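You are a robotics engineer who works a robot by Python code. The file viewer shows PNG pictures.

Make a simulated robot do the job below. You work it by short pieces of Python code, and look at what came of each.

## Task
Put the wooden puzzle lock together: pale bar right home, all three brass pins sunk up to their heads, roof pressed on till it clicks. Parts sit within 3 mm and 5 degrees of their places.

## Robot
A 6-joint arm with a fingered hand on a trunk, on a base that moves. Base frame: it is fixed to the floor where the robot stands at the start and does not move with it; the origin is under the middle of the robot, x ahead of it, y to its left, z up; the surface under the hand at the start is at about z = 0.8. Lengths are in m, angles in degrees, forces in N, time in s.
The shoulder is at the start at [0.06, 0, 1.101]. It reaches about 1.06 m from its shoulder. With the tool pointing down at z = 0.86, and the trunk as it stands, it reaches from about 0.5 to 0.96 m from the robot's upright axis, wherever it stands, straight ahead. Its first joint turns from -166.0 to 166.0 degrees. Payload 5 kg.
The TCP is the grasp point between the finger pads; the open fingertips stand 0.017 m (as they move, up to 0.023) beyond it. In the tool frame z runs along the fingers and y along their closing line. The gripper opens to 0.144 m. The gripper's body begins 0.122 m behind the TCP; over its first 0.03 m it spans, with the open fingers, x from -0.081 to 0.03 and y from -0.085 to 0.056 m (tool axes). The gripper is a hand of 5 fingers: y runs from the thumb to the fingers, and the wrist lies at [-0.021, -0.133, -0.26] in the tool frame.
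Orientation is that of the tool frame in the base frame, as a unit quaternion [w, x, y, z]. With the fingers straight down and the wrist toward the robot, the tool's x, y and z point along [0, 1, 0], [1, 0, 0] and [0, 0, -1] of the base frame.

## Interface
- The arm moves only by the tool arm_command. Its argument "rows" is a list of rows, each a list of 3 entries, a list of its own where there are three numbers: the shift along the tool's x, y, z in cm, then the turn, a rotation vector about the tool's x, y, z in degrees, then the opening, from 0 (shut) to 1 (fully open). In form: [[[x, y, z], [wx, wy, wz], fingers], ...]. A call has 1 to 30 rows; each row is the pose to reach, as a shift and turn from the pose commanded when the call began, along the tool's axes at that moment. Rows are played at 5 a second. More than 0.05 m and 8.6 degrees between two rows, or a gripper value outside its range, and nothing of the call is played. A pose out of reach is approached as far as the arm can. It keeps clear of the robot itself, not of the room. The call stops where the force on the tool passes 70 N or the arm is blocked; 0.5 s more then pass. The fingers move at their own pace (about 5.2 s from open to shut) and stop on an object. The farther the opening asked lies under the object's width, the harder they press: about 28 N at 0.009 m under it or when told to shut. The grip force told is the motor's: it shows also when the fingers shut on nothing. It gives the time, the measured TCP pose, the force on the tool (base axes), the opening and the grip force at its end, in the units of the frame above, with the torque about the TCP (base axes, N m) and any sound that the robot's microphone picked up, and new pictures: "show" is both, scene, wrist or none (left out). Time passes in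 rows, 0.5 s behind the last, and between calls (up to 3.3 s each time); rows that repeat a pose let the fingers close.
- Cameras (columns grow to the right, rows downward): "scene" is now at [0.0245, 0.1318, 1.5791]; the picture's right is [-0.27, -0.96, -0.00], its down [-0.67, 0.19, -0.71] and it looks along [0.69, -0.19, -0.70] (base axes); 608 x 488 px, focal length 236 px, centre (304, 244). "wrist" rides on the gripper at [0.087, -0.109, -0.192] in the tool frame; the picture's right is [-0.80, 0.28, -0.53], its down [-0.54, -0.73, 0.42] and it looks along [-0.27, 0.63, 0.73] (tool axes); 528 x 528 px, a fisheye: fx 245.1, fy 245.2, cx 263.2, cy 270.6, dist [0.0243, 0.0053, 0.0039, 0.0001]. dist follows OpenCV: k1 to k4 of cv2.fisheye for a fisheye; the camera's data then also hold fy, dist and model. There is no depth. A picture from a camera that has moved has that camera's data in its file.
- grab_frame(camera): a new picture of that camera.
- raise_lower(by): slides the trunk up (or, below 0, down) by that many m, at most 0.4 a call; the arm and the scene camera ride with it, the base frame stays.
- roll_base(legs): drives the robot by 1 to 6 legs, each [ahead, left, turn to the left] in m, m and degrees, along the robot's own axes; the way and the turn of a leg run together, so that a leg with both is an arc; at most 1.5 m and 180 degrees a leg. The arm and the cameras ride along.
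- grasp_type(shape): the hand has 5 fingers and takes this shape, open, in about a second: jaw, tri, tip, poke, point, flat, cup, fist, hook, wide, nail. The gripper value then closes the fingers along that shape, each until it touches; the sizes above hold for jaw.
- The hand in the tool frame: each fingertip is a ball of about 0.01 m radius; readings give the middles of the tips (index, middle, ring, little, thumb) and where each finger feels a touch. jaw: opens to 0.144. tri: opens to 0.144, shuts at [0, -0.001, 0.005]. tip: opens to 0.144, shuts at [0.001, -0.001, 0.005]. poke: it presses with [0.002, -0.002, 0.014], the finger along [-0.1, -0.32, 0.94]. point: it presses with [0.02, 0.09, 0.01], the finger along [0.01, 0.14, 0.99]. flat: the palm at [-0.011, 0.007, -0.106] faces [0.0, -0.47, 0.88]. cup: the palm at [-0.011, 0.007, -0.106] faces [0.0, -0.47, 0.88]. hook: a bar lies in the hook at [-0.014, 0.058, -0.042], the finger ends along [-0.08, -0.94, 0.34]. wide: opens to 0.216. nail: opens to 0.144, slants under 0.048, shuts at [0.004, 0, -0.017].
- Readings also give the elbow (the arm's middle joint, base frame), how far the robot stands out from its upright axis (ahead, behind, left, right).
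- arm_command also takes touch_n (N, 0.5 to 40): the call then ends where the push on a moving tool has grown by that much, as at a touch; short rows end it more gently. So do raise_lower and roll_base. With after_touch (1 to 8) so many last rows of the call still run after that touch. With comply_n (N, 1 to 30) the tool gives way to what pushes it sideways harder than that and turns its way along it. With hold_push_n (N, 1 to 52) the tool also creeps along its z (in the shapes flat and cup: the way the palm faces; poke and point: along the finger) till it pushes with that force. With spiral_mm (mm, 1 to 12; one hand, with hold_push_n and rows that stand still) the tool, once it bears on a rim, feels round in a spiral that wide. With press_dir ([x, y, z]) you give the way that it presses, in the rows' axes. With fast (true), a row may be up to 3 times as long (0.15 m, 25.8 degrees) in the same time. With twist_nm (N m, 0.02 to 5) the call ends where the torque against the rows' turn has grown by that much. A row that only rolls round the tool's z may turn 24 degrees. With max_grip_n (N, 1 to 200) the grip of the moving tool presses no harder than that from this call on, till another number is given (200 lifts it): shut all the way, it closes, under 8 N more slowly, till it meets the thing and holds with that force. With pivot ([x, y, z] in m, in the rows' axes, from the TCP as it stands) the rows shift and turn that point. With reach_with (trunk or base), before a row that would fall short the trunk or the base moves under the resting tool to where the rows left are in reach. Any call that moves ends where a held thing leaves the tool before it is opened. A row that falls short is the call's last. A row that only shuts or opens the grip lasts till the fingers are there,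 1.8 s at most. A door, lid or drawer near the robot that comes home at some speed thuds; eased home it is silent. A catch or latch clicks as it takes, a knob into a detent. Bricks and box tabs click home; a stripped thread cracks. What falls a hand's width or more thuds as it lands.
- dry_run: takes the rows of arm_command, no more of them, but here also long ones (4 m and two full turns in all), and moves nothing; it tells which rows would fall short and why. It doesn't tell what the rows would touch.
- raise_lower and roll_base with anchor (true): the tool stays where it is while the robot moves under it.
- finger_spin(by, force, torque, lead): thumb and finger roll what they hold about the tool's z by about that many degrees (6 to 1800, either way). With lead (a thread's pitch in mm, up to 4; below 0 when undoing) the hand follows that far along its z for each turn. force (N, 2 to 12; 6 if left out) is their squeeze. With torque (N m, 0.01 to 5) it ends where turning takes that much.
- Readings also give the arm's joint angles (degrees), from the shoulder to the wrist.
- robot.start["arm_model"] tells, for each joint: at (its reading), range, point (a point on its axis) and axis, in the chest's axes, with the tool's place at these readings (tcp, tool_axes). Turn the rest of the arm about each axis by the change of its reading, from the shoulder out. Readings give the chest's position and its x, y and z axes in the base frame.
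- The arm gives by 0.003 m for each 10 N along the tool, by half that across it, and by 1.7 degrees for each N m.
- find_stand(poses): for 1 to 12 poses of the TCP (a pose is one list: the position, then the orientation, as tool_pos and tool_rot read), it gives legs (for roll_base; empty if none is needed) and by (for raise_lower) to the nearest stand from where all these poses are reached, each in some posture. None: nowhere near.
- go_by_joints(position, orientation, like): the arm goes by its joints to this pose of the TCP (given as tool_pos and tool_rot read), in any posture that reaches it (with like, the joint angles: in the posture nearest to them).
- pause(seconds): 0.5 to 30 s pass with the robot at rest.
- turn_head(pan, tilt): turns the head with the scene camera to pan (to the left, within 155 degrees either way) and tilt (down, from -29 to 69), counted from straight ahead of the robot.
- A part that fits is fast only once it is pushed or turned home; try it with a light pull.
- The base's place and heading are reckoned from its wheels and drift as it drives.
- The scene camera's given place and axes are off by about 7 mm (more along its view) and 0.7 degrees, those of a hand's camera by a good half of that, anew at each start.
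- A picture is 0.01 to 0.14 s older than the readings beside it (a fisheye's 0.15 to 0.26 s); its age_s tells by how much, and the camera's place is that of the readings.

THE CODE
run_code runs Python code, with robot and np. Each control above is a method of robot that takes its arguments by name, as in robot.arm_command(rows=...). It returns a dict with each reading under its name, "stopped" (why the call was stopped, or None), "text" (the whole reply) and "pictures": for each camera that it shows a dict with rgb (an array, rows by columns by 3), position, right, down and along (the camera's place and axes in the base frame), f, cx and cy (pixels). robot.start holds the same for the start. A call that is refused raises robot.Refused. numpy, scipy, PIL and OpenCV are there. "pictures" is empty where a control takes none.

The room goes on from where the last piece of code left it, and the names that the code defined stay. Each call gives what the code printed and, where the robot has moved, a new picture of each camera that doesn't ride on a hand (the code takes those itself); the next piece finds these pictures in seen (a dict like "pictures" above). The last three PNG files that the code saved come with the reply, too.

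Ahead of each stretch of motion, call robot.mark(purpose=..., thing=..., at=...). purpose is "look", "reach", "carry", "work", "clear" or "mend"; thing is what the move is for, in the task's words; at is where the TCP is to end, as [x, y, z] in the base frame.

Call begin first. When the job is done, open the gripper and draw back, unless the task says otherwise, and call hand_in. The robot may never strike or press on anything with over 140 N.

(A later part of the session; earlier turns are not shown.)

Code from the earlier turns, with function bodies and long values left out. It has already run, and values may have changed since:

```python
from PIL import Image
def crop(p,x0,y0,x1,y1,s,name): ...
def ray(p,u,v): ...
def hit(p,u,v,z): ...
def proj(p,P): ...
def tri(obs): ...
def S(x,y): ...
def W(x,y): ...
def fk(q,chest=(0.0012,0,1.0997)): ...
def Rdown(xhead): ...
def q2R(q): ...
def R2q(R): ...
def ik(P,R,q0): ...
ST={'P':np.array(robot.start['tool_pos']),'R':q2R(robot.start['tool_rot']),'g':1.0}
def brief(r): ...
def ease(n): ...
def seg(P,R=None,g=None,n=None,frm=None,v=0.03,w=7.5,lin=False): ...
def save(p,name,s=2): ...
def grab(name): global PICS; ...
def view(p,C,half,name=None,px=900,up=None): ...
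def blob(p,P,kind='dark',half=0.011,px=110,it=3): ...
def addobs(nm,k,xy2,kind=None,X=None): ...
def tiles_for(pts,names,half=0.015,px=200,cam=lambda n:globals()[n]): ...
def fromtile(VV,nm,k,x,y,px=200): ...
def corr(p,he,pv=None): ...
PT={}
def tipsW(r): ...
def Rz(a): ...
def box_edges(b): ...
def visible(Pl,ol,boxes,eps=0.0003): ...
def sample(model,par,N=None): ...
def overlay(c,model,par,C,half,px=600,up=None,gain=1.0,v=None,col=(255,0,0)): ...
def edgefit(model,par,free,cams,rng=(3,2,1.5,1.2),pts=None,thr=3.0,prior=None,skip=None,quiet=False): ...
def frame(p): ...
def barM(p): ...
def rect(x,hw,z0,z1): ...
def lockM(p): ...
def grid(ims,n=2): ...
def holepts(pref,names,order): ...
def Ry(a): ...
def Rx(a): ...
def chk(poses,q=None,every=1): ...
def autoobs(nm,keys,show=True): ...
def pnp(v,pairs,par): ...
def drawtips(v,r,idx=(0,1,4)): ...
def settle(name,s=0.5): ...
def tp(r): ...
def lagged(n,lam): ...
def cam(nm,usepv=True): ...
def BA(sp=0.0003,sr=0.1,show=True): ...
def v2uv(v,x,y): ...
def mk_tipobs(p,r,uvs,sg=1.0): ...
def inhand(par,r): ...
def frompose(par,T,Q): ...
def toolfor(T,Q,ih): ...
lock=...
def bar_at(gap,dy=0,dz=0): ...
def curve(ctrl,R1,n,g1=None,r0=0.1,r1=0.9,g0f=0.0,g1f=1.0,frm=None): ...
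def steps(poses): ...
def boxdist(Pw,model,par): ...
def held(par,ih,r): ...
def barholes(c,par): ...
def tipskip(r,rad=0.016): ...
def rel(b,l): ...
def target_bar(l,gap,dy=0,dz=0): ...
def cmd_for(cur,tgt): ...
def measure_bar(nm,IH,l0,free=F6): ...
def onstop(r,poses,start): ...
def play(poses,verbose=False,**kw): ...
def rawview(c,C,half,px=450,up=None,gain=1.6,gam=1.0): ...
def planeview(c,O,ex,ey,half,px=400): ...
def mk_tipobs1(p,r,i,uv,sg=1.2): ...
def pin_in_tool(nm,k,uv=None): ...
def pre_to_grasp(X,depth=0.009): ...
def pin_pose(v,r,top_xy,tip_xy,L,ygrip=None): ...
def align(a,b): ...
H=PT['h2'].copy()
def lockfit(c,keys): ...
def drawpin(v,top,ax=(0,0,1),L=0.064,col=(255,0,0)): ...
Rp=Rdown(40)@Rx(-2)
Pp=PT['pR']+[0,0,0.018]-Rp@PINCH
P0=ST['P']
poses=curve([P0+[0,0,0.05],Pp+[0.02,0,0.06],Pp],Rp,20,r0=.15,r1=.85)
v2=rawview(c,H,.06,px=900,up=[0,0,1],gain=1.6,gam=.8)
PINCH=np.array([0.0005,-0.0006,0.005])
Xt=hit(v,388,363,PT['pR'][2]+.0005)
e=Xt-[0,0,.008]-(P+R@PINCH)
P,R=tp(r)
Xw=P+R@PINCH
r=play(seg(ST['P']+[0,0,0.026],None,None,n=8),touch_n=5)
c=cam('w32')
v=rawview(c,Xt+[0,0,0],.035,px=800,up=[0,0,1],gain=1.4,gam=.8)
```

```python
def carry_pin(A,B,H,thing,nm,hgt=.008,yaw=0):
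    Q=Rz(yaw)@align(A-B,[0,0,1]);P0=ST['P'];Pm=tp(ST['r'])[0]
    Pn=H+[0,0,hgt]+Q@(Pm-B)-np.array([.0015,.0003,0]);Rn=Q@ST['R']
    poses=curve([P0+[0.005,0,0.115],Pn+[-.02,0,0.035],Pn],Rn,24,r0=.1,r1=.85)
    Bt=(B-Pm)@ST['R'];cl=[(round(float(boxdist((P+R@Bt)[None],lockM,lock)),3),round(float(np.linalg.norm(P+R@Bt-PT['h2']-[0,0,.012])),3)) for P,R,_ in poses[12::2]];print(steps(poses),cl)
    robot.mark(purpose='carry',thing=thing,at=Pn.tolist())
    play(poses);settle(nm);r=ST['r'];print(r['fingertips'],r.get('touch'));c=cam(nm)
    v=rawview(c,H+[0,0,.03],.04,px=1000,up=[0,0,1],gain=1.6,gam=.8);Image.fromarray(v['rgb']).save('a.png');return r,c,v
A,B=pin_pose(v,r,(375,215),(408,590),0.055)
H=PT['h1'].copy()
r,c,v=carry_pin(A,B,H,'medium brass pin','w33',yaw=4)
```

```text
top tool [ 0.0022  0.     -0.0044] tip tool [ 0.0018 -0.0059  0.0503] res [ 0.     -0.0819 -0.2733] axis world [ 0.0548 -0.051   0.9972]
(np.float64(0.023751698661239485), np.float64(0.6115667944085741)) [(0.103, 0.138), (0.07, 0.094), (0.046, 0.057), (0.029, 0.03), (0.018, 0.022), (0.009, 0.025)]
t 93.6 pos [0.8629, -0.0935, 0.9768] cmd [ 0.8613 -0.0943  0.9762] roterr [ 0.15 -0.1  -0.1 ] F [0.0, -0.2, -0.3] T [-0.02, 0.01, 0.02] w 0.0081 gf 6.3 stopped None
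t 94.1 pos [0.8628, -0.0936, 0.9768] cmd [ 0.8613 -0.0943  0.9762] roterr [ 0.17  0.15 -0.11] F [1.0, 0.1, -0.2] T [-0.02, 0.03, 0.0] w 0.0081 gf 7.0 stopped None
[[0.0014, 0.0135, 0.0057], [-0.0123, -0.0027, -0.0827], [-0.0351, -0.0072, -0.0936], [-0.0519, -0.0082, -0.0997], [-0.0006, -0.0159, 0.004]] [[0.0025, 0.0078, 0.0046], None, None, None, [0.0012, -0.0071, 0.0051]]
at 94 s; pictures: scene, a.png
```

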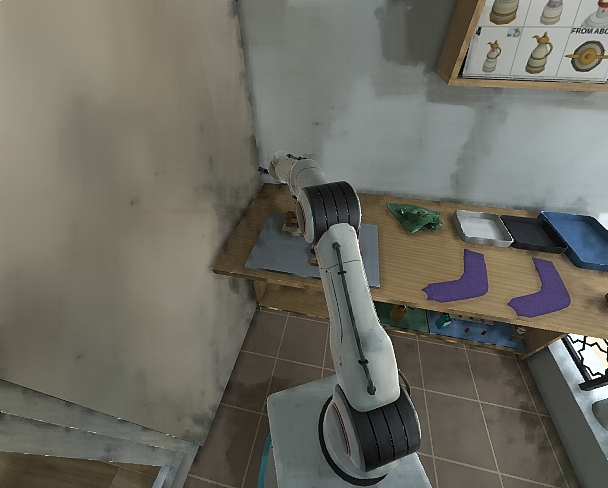

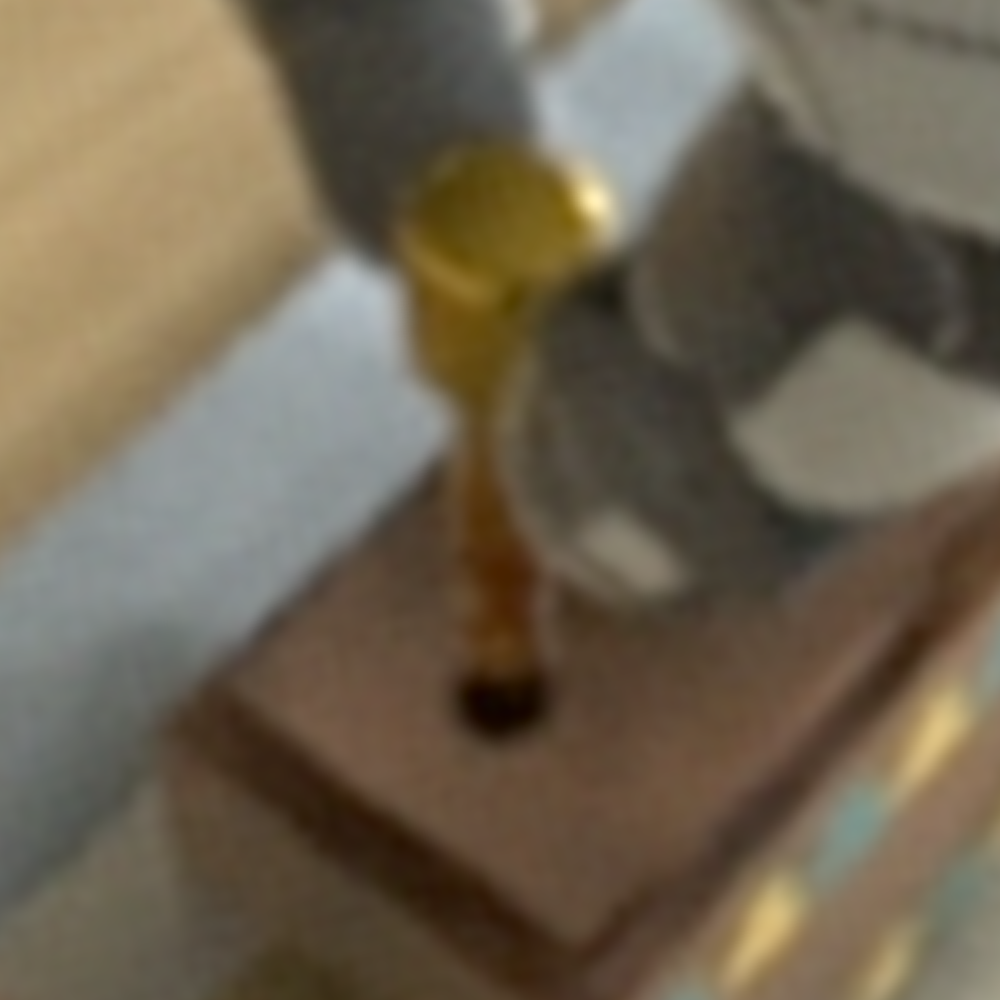

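```python
A,B=pin_pose(v,r,(505,222),(503,654),0.055,ygrip=-0.0006)
l=lockfit(c,[]);T,R_=frame(l);Hh=T+R_@[.026,0,0];Hv=hit(v,501,703,T[2]);print(proj(v,Hh),'tip-hole',(B-Hh)*1000,(B-Hv)*1000)
def lower_in(off,h,thing,depth=.010):
    P0=ST['P'].copy();R0=ST['R'];off=np.array([off[0],off[1],0])
    ds=[(.5,.2*h),(1,.45*h),(1,h-.003),(1,h-.002)]+[(1,h+d) for d in (-.001,0,.001,.002,.003,.004,.0055,.0075,depth)]
    robot.mark(purpose='carry',thing=thing,at=(P0+off-[0,0,h+.028]).tolist())
    r=play([(P0+off*a-[0,0,d],R0,0.0) for a,d in ds],touch_n=1.6);print(r.get('touch'),ST['P']-P0);return r
e=(Hh+Hv)/2-B
assert np.linalg.norm(e[:2])<0.002
r=lower_in(e*.9,-e[2],'medium brass pin')
grab('w34');c=cam('w34')
v=rawview(c,H+[0,0,.02],.04,px=1000,up=[0,0,1],gain=1.5,gam=.8);Image.fromarray(v['rgb']).save('a.png')
```

```text
top tool [ 0.0013  0.0004 -0.0041] tip tool [ 0.0015 -0.0063  0.0505] res [ 0.     -0.0722 -0.241 ] axis world [ 0.0032 -0.0212  0.9998]
n 392 med 0.19 {'x': (0.8514, 0.0001), 'y': (-0.1146, 0.0001), 'z': (0.9185, 0.0003)}
[[507.2228 702.3607]] tip-hole [ 0.4165 -0.1377  7.3912] [-0.0972 -0.3242  7.3912]
t 97.1 pos [0.8627, -0.0937, 0.9596] cmd [ 0.8611 -0.0941  0.9588] roterr [ 0.17  0.15 -0.11] F [-0.8, 0.8, -0.2] T [-0.01, 0.05, -0.02] w 0.0081 gf 7.4 stopped None
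[[0.003, 0.0069, 0.0052], None, None, None, [0.0021, -0.0086, 0.005]] [-0.0001  0.0002 -0.0174]
at 97 s; pictures: scene, a.png
```

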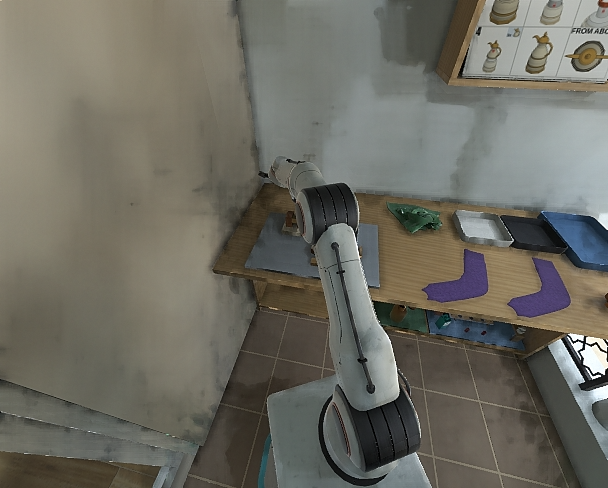

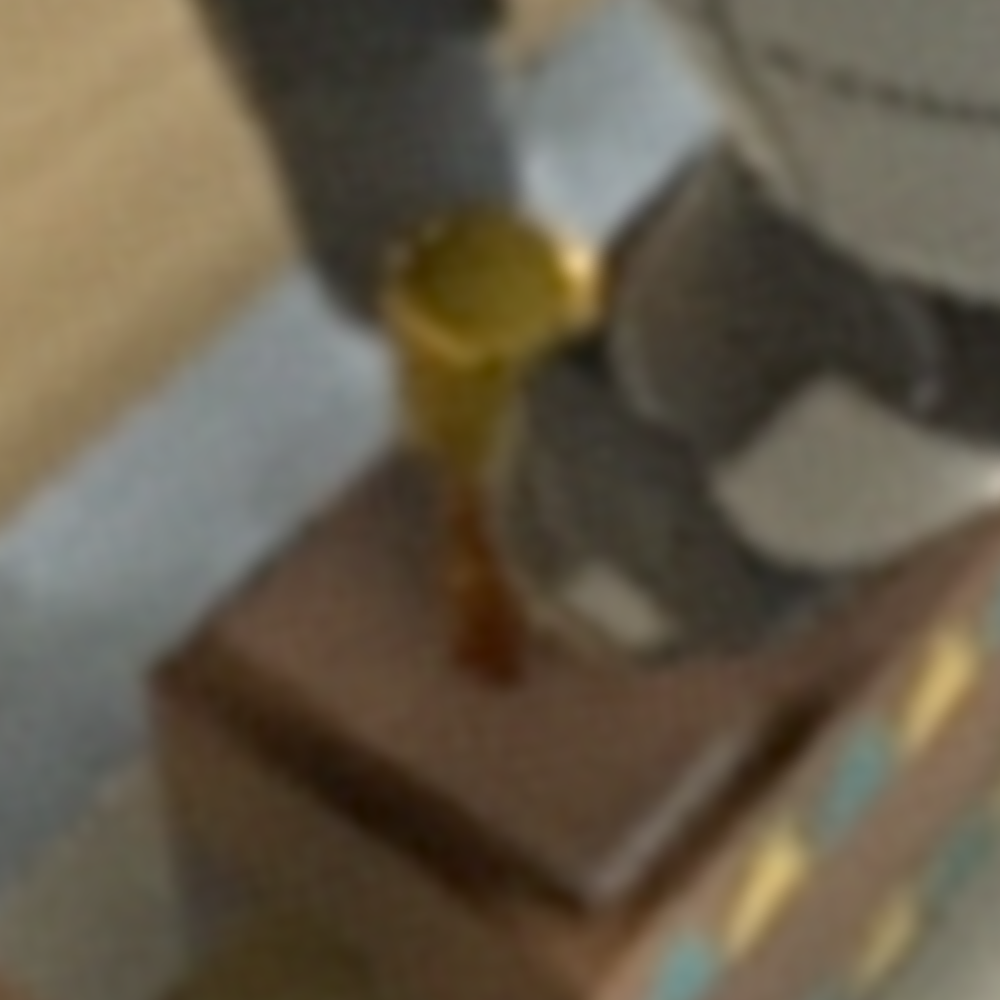

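```python
P0=ST['P'].copy()
r=play(seg(P0-[0,0,0.0215],None,0.0,n=8),touch_n=3);print(r.get('touch'),ST['P']-P0,tipsW(r)[[0,4]])
assert P0[2]-ST['P'][2]>0.012
robot.mark(purpose='clear',thing='medium brass pin',at=ST['P'].tolist())
r=play([(ST['P'],ST['R'],0.125)]);print(r['fingertips'],r.get('touch'))
grab('w35');c=cam('w35')
v=rawview(c,H+[0,0,.015],.04,px=800,up=[0,0,1],gain=1.5,gam=.8);drawpin(v,H+[0,0,.014],L=.014);drawpin(v,PT['h2']+[0,0,.014],L=.014);Image.fromarray(v['rgb']).save('a.png')
```

```text
t 99.5 pos [0.8608, -0.0942, 0.9379] cmd [ 0.8611 -0.0941  0.9379] roterr [ 0.17  0.15 -0.11] F [0.6, 0.3, 0.5] T [0.02, 0.06, -0.01] w 0.0082 gf 6.6 stopped stopped in row 8: the force on the tool changed by as much as was asked; the commanded pose now lies on the row's line, as far along as the tool got
[[0.003, 0.0073, 0.0051], None, None, None, [0.0016, -0.0088, 0.0064]] [ 0.      0.     -0.0209] [[ 0.8716 -0.1033  0.9337]
 [ 0.8497 -0.0835  0.9322]]
t 101.0 pos [0.8608, -0.0942, 0.9377] cmd [ 0.8611 -0.0941  0.9379] roterr [ 0.17  0.15 -0.11] F [0.8, 0.6, -1.2] T [-0.01, 0.01, 0.01] w 0.0194 gf 0.0 stopped None
[[0.0009, 0.0194, 0.0055], [-0.011, -0.0075, -0.073], [-0.0352, -0.0087, -0.0844], [-0.0527, -0.0102, -0.0942], [-0.0003, -0.0202, 0.0039]] None
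at 101 s; pictures: scene, a.png
```

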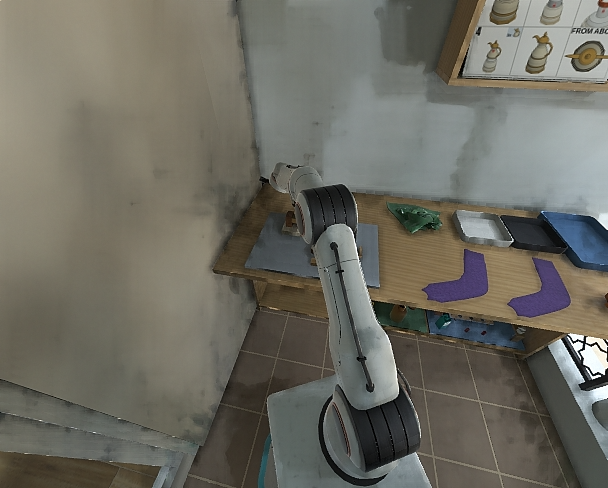

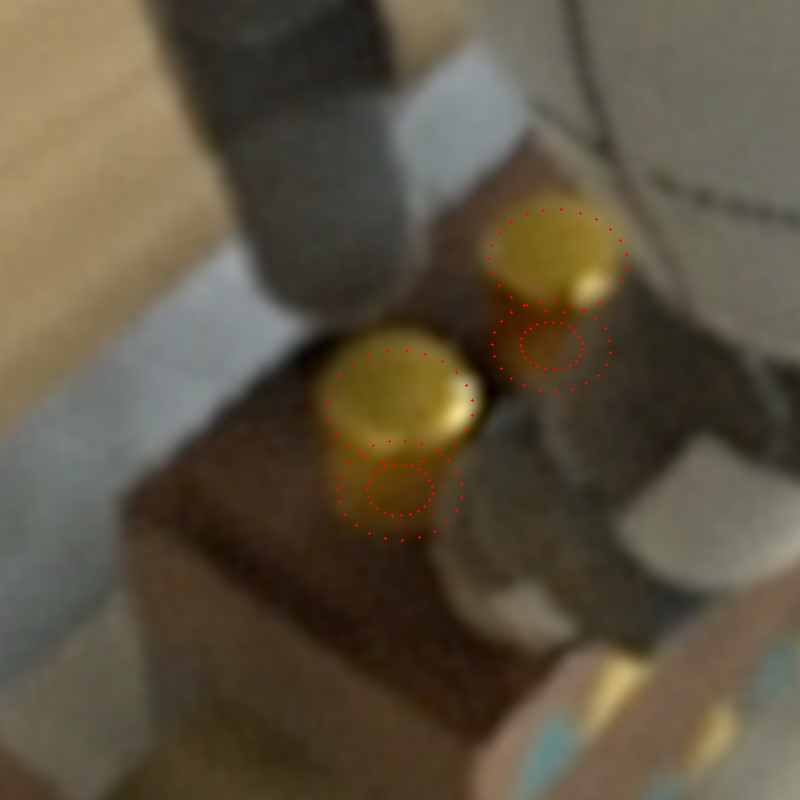

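```python
Rp=Rdown(44)@Rx(-1)@Ry(-5)
Pp=PT['pM']+[0,0,0.018]-Rp@PINCH
P0=ST['P']
poses=curve([P0+[0,0,0.05],Pp+[0.02,0,0.065],Pp],Rp,20,r0=.15,r1=.85);print(steps(poses))
robot.mark(purpose='reach',thing='short brass pin',at=(PT['pM']-[0,0,.004]).tolist())
r=play(poses)
settle('w36');r=ST['r'];print(r['fingertips'],r.get('touch'));c=cam('w36')
v=rawview(c,PT['pM']-[0,0,.005],.04,px=800,up=[0,0,1],gain=1.4,gam=.8);drawtips(v,r,(0,4));drawpin(v,PT['pM'],L=.033);Image.fromarray(v['rgb']).save('a.png')
v2=rawview(c,PT['h2'],.06,px=900,up=[0,0,1],gain=1.6,gam=.8)
for k in ('h1','h2'): drawpin(v2,PT[k]+[0,0,.014],L=.014)
Image.fromarray(v2['rgb']).save('b.png')
```

```text
(np.float64(0.023942530731914897), np.float64(1.0141810276173748))
t 105.5 pos [0.6117, -0.1402, 0.8891] cmd [ 0.6103 -0.1405  0.8881] roterr [-0.16 -0.08  0.04] F [0.2, 0.2, 0.7] T [-0.01, 0.02, -0.02] w 0.0179 gf 0.0 stopped None
t 106.0 pos [0.6118, -0.1401, 0.8887] cmd [ 0.6103 -0.1405  0.8881] roterr [-0.27 -0.13 -0.11] F [0.0, -0.3, -0.3] T [0.01, -0.02, 0.02] w 0.0179 gf 0.0 stopped None
[[0.0004, 0.0184, 0.0058], [-0.0119, -0.0051, -0.0673], [-0.0349, -0.0098, -0.0786], [-0.0517, -0.0122, -0.0886], [-0.0003, -0.0194, 0.0033]] None
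at 106 s; pictures: scene, a.png, b.png
```

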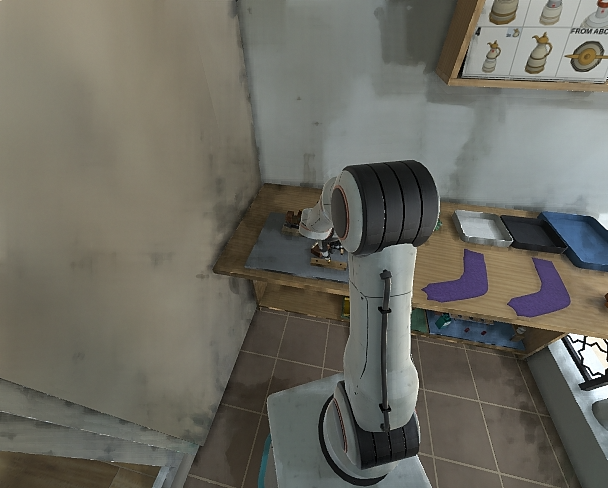

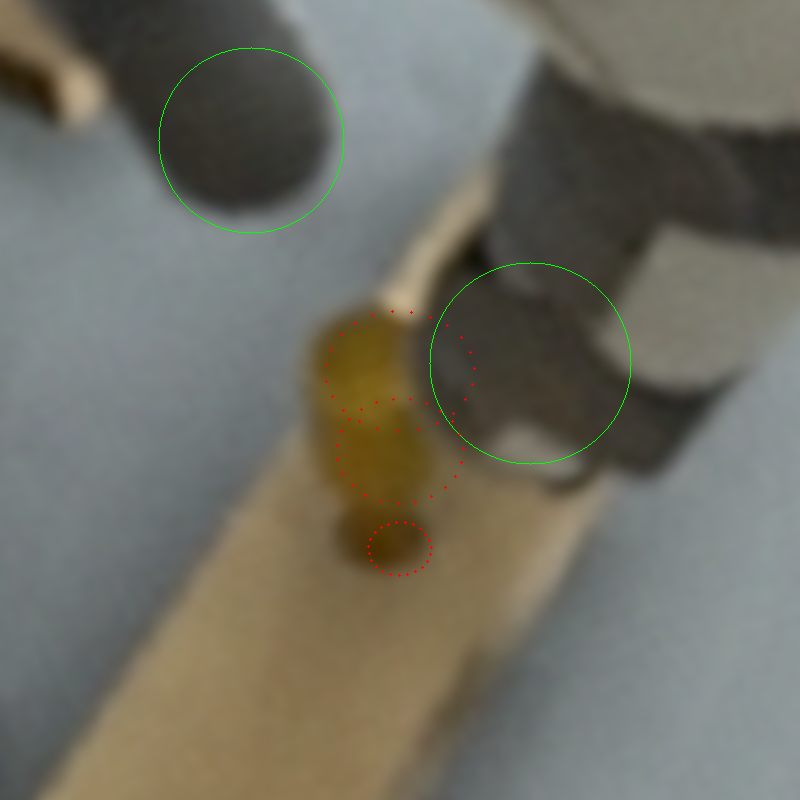

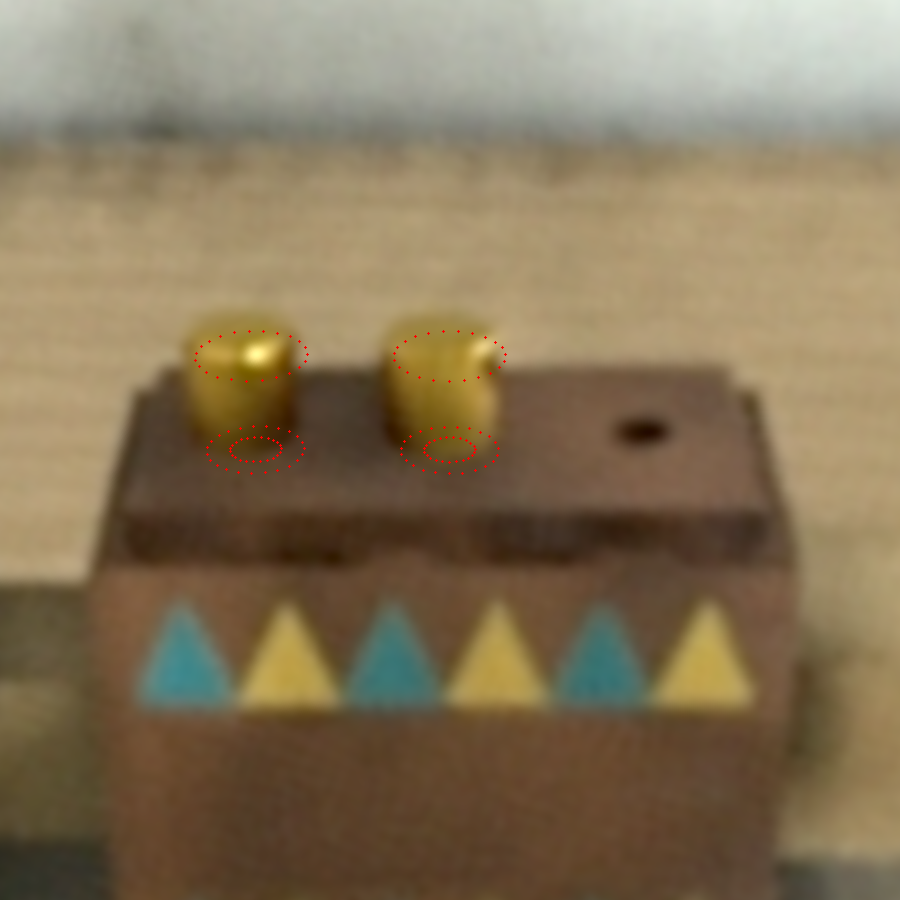

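```python
Xt=hit(v,378,366,PT['pM'][2]+.0008);print(Xt)
P,R=tp(r);e=Xt-[0,0,.008]-(P+R@np.array([0.0002,-0.0006,0.005]));print(e)
r=play(seg(ST['P']+e,None,None,n=7),touch_n=3)
settle('w37');r=ST['r'];print(r['fingertips'],r.get('touch'));c=cam('w37')
P,R=tp(r);Xw=P+R@PINCH;Xw[2]=Xt[2]
v=rawview(c,PT['pM']-[0,0,.005],.04,px=800,up=[0,0,1],gain=1.4,gam=.8);drawtips(v,r,(0,4));drawpin(v,Xw,L=.033);Image.fromarray(v['rgb']).save('a.png');print(proj(v,Xw),(Xt-P)@R)
```

```text
[ 0.6121 -0.1399  0.8658]
[ 0.0008 -0.     -0.0259]
t 107.9 pos [0.6113, -0.1408, 0.8626] cmd [ 0.6111 -0.1405  0.8622] roterr [-0.31 -0.02 -0.07] F [-0.4, 0.4, 1.2] T [0.03, -0.01, -0.02] w 0.0179 gf 0.0 stopped None
t 108.4 pos [0.6112, -0.1408, 0.8626] cmd [ 0.6111 -0.1405  0.8622] roterr [-0.2   0.01 -0.11] F [0.9, -0.1, -0.1] T [-0.02, -0.04, 0.02] w 0.0179 gf 0.0 stopped None
[[0.0004, 0.0184, 0.0058], [-0.0119, -0.0051, -0.0673], [-0.0349, -0.0098, -0.0786], [-0.0517, -0.0122, -0.0886], [-0.0003, -0.0194, 0.0033]] None
[[390.5399 359.4032]] [ 0.0009  0.0001 -0.0033]
at 108 s; pictures: scene, a.png
```

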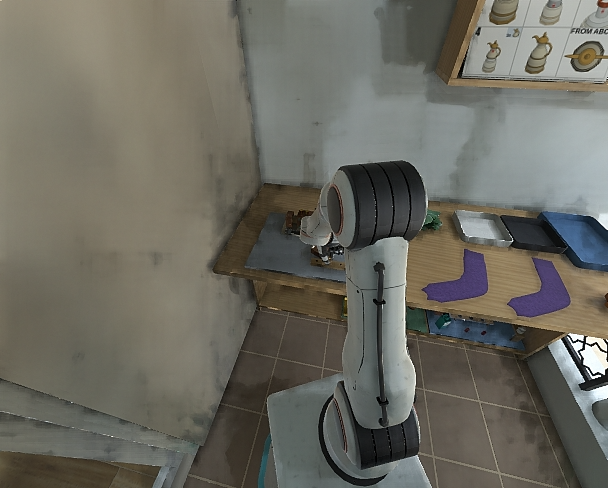

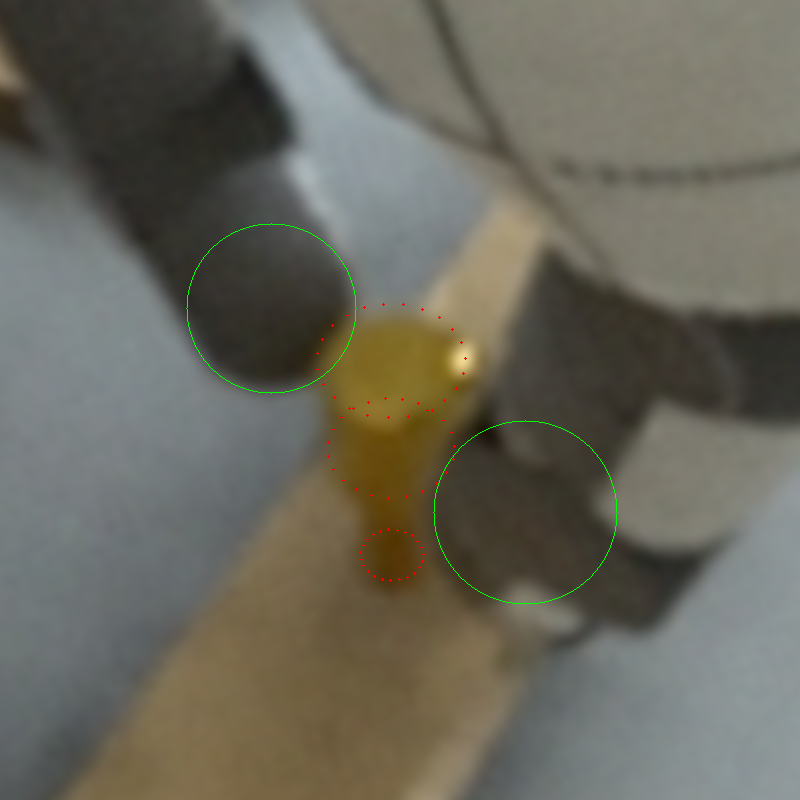

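```python
r=play([(ST['P'],ST['R'],0.0)],max_grip_n=7);print(r['fingertips'],r.get('touch'))
assert r.get('touch') and r['touch'][0] and r['touch'][4] and np.linalg.norm(r['contact_force'])<4 and abs(r['touch'][4][0])<.0045
robot.mark(purpose='carry',thing='short brass pin',at=(PT['h3']+[0,0,.02]).tolist())
r=play(seg(ST['P']+[0,0,0.026],None,None,n=8),touch_n=5);print(r['fingertips'],r.get('touch'))
grab('w38');c=cam('w38')
v=rawview(c,Xt+[0,0,0],.035,px=800,up=[0,0,1],gain=1.4,gam=.8);drawpin(v,Xt+[0,0,.026],L=.047);Image.fromarray(v['rgb']).save('a.png')
```

```text
t 109.5 pos [0.6112, -0.1408, 0.8625] cmd [ 0.6111 -0.1405  0.8622] roterr [-0.2   0.01 -0.11] F [0.2, 1.3, 0.0] T [0.0, 0.0, 0.02] w 0.0111 gf 7.4 stopped None
[[0.0008, 0.0147, 0.006], [-0.0123, -0.0047, -0.0738], [-0.0348, -0.0101, -0.0854], [-0.0512, -0.0103, -0.0943], [-0.0002, -0.0157, 0.0037]] [[0.0009, 0.007, 0.0048], None, None, None, [0.001, -0.0073, 0.0054]]
t 111.5 pos [0.6115, -0.1405, 0.8886] cmd [ 0.6111 -0.1405  0.8882] roterr [-0.2   0.02  0.03] F [0.5, 0.1, -0.4] T [-0.01, -0.05, 0.01] w 0.0112 gf 7.1 stopped None
[[0.0008, 0.0147, 0.006], [-0.012, -0.0028, -0.0827], [-0.0366, -0.0063, -0.0921], [-0.0514, -0.0085, -0.1008], [-0.0002, -0.0157, 0.0037]] [[0.0006, 0.0072, 0.0045], None, None, None, [0.001, -0.0065, 0.0053]]
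at 111 s; pictures: scene, a.png
```

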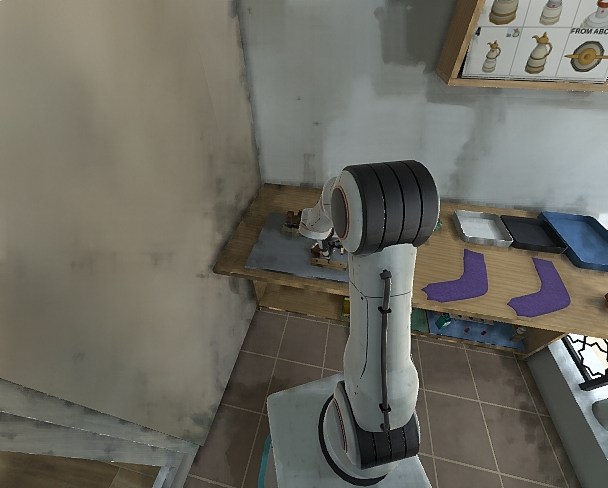

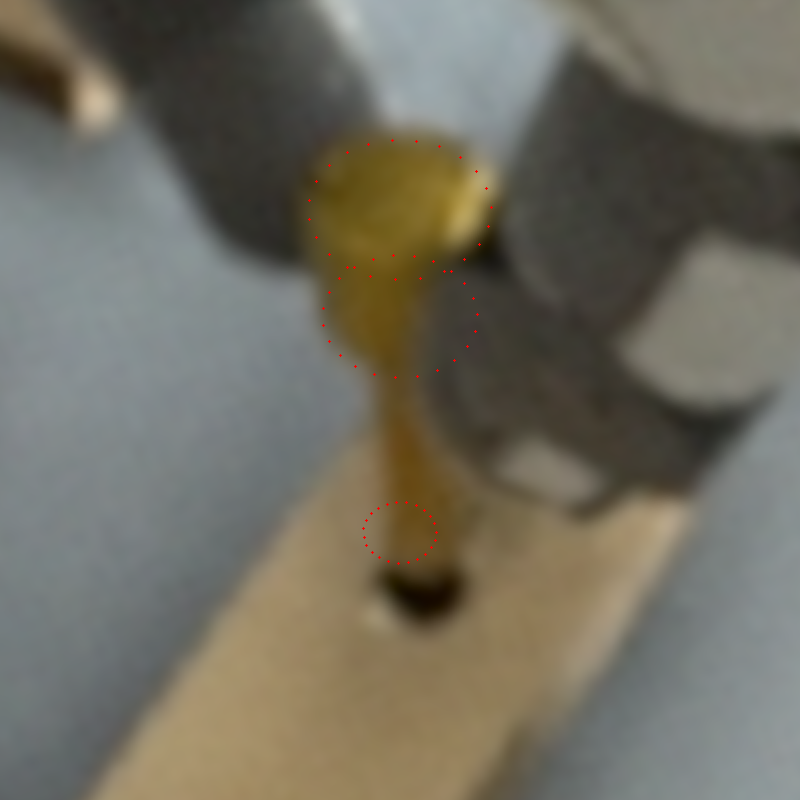

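```python
A,B=pin_pose(v,r,(398,200),(430,554),0.047,ygrip=-0.0003)
H=PT['h3'].copy()
r,c,v=carry_pin(A,B,H,'short brass pin','w39',yaw=10)
```

```text
top tool [ 0.0001  0.0007 -0.0034] tip tool [ 0.0044 -0.0047  0.0431] res [0.     0.0187 0.0498] axis world [ 0.0664 -0.0689  0.9954]
(np.float64(0.020139010884314763), np.float64(1.189183334893645)) [(0.108, 0.144), (0.074, 0.106), (0.046, 0.073), (0.028, 0.047), (0.017, 0.032), (0.009, 0.028)]
t 116.6 pos [0.8401, -0.1383, 0.969] cmd [ 0.8386 -0.1392  0.9692] roterr [ 0.03 -0.03 -0.33] F [0.4, -0.2, 0.1] T [0.01, -0.01, 0.01] w 0.0112 gf 7.0 stopped None
t 117.1 pos [0.8401, -0.1383, 0.969] cmd [ 0.8386 -0.1392  0.9692] roterr [-0.07 -0.08 -0.33] F [0.8, -0.4, -0.2] T [0.03, -0.01, 0.0] w 0.0111 gf 7.0 stopped None
[[0.0014, 0.0143, 0.0056], [-0.012, -0.0028, -0.0827], [-0.0357, -0.0051, -0.0929], [-0.0514, -0.0085, -0.1008], [0.0003, -0.0172, 0.0046]] [[0.0016, 0.0065, 0.0049], None, None, None, [0.0013, -0.0071, 0.0042]]
at 117 s; pictures: scene, a.png
```

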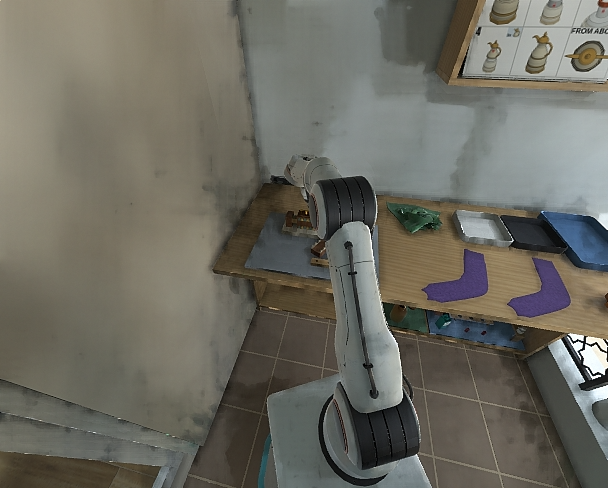

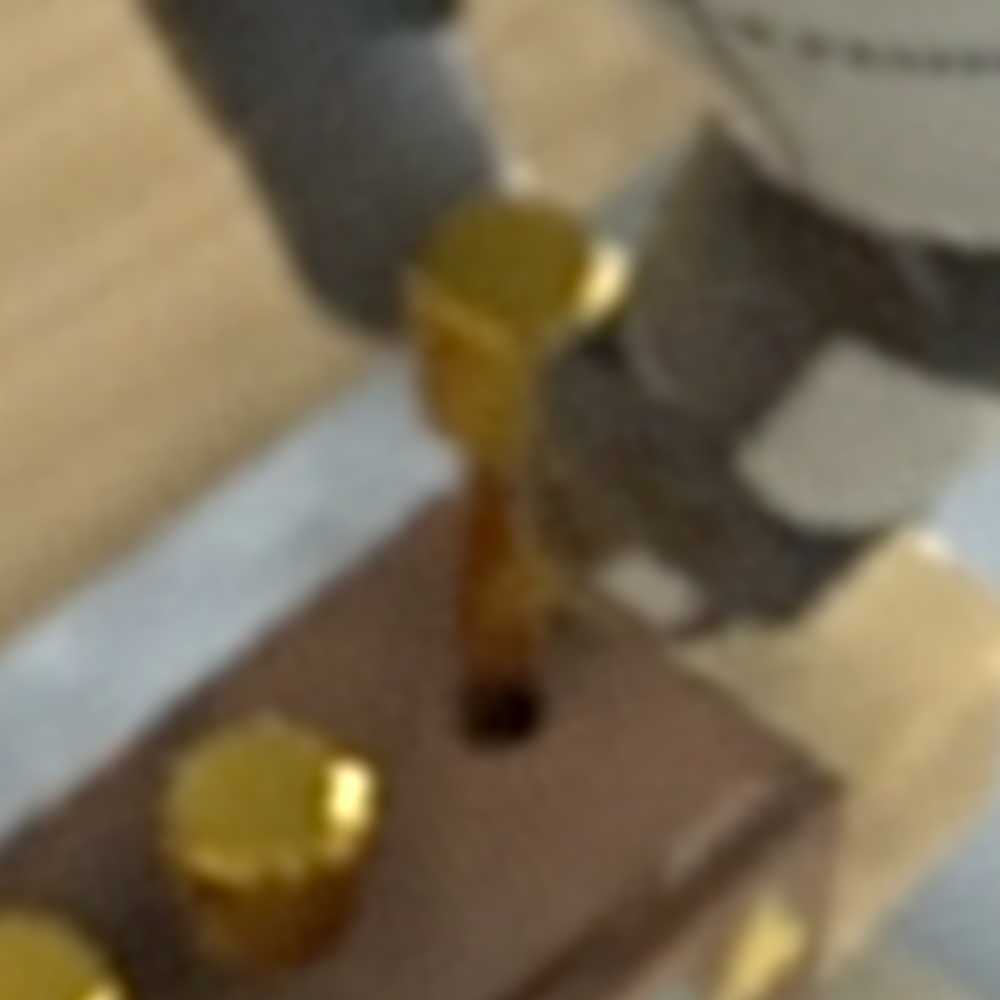

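```python
A,B=pin_pose(v,r,(517,274),(501,657),0.047,ygrip=-0.0004)
l=lockfit(c,[]);T,R_=frame(l);Hh=T+R_@[-.026,0,0];Hv=hit(v,501,712,T[2]);print(proj(v,Hh),'tip-hole',(B-Hh)*1000,(B-Hv)*1000)
e=(Hh+Hv)/2-B
assert np.linalg.norm(e[:2])<0.002
r=lower_in(e*.9,-e[2],'short brass pin')
grab('w40');c=cam('w40')
v=rawview(c,H+[0,0,.02],.04,px=1000,up=[0,0,1],gain=1.5,gam=.8);Image.fromarray(v['rgb']).save('a.png')
```

```text
top tool [-0.0012  0.0001 -0.0047] tip tool [ 0.0036 -0.0043  0.0418] res [ 0.     -0.3483 -0.8714] axis world [-0.0258  0.      0.9997]
n 543 med 0.13 {'x': (0.8523, 0.0001), 'y': (-0.1155, 0.0001), 'z': (0.9193, 0.0002)}
[[499.3715 708.8957]] tip-hole [-0.1516  0.0213  7.5497] [ 0.0807 -0.257   7.5497]
t 120.1 pos [0.8387, -0.1398, 0.9523] cmd [ 0.8386 -0.1391  0.9516] roterr [ 0.03 -0.03 -0.33] F [-0.4, 0.7, -0.9] T [0.01, -0.03, 0.03] w 0.0111 gf 6.9 stopped None
[[0.0011, 0.0071, 0.0048], None, None, None, [0.0008, -0.0074, 0.0048]] [ 0.      0.0001 -0.0175]
at 120 s; pictures: scene, a.png
```

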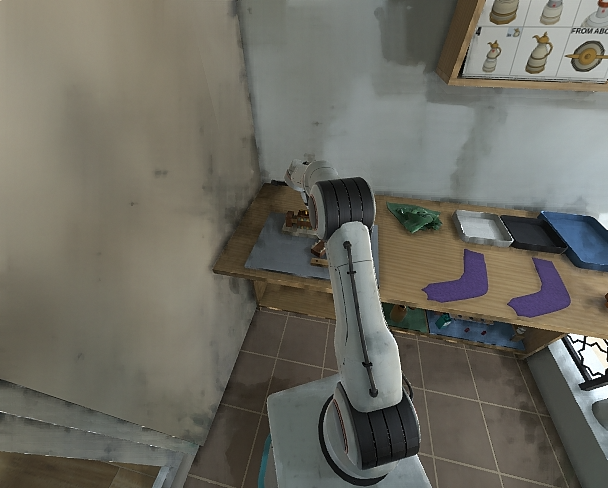

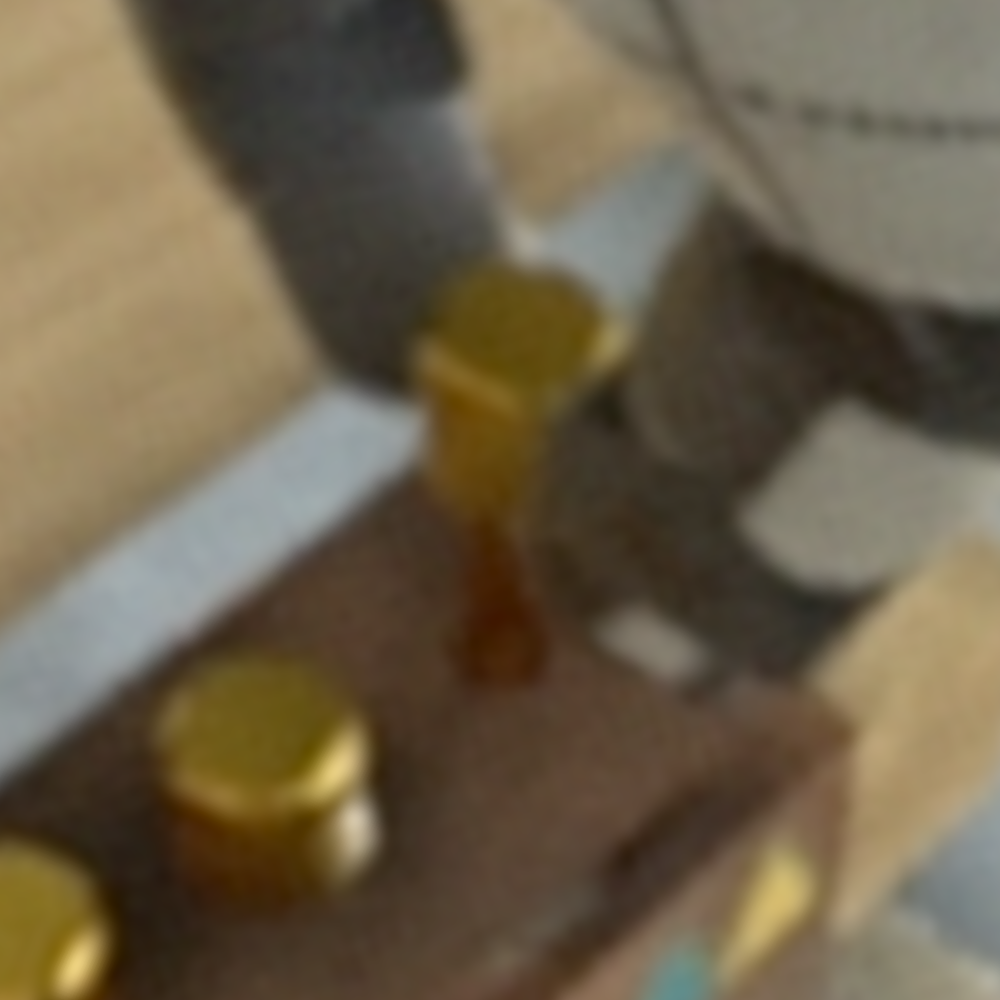

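```python
P0=ST['P'].copy()
r=play(seg(P0-[0,0,0.0135],None,0.0,n=6),touch_n=3);print(r.get('touch'),ST['P']-P0,tipsW(r)[[0,4]])
assert P0[2]-ST['P'][2]>0.007
robot.mark(purpose='clear',thing='short brass pin',at=ST['P'].tolist())
r=play([(ST['P'],ST['R'],0.125)]);print(r['fingertips'],r.get('touch'))
grab('w41');c=cam('w41')
v=rawview(c,PT['h2']+[0,0,.015],.05,px=800,up=[0,0,1],gain=1.5,gam=.8)
for k in ('h1','h2','h3'): drawpin(v,PT[k]+[0,0,.014],L=.014)
Image.fromarray(v['rgb']).save('a.png')
def roofM(p):
    T,R=frame(p)
    return T,R,[([-p['l'],-p['w'],0],[p['l'],p['w'],p['h']])],[]
c9=cam('w9');pc=[hit(c9,x/2-.25,y/2-.25,0.842) for x,y in [(222,674),(93,768),(130,835),(268,745)]];print(pc)
Cc=np.mean(pc,0);d=pc[0]-pc[1]+pc[3]-pc[2]
roof=dict(x=Cc[0],y=Cc[1],z=0.8165,yaw=np.degrees(np.arctan2(d[1],d[0])),l=.045,w=.0245,h=.026,pitch=0,roll=0);print(roof)
RN=['w2','w3','w4c','w9','w14','w17','w26','w30','w36']
Image.fromarray(grid([overlay(cam(n),roofM,roof,[Cc[0],Cc[1],.835],.065,px=430,gain=1.4,col=(0,255,0),up=[0,0,1])['rgb'] for n in RN],3)).save('b.png')
```

```text
t 121.7 pos [0.8397, -0.1379, 0.9378] cmd [ 0.8386 -0.1391  0.9381] roterr [ 0.08 -0.13 -0.32] F [0.0, 0.2, 0.5] T [0.01, 0.04, -0.03] w 0.0111 gf 6.9 stopped None
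[[0.0011, 0.0075, 0.005], None, None, None, [0.0009, -0.0096, 0.0066]] [ 0.      0.     -0.0135] [[ 0.8522 -0.146   0.9338]
 [ 0.8263 -0.1282  0.9313]]
t 123.0 pos [0.8396, -0.1384, 0.9378] cmd [ 0.8386 -0.1391  0.9381] roterr [-0.07 -0.08 -0.33] F [-0.1, -0.2, 0.0] T [0.01, 0.01, 0.01] w 0.0177 gf 0.0 stopped None
[[0.0014, 0.0188, 0.0059], [-0.0122, -0.0049, -0.0743], [-0.0355, -0.0097, -0.084], [-0.0515, -0.0117, -0.0939], [0.0003, -0.0204, 0.0045]] None
[array([ 0.7484, -0.1645,  0.842 ]), array([ 0.6955, -0.092 ,  0.842 ]), array([ 0.6633, -0.1148,  0.842 ]), array([ 0.7115, -0.1902,  0.842 ])]
{'x': np.float64(0.7046622603604946), 'y': np.float64(-0.1403707337136214), 'z': 0.8165, 'yaw': np.float64(-55.67706710373319), 'l': 0.045, 'w': 0.0245, 'h': 0.026, 'pitch': 0, 'roll': 0}
at 123 s; pictures: scene, a.png, b.png
```

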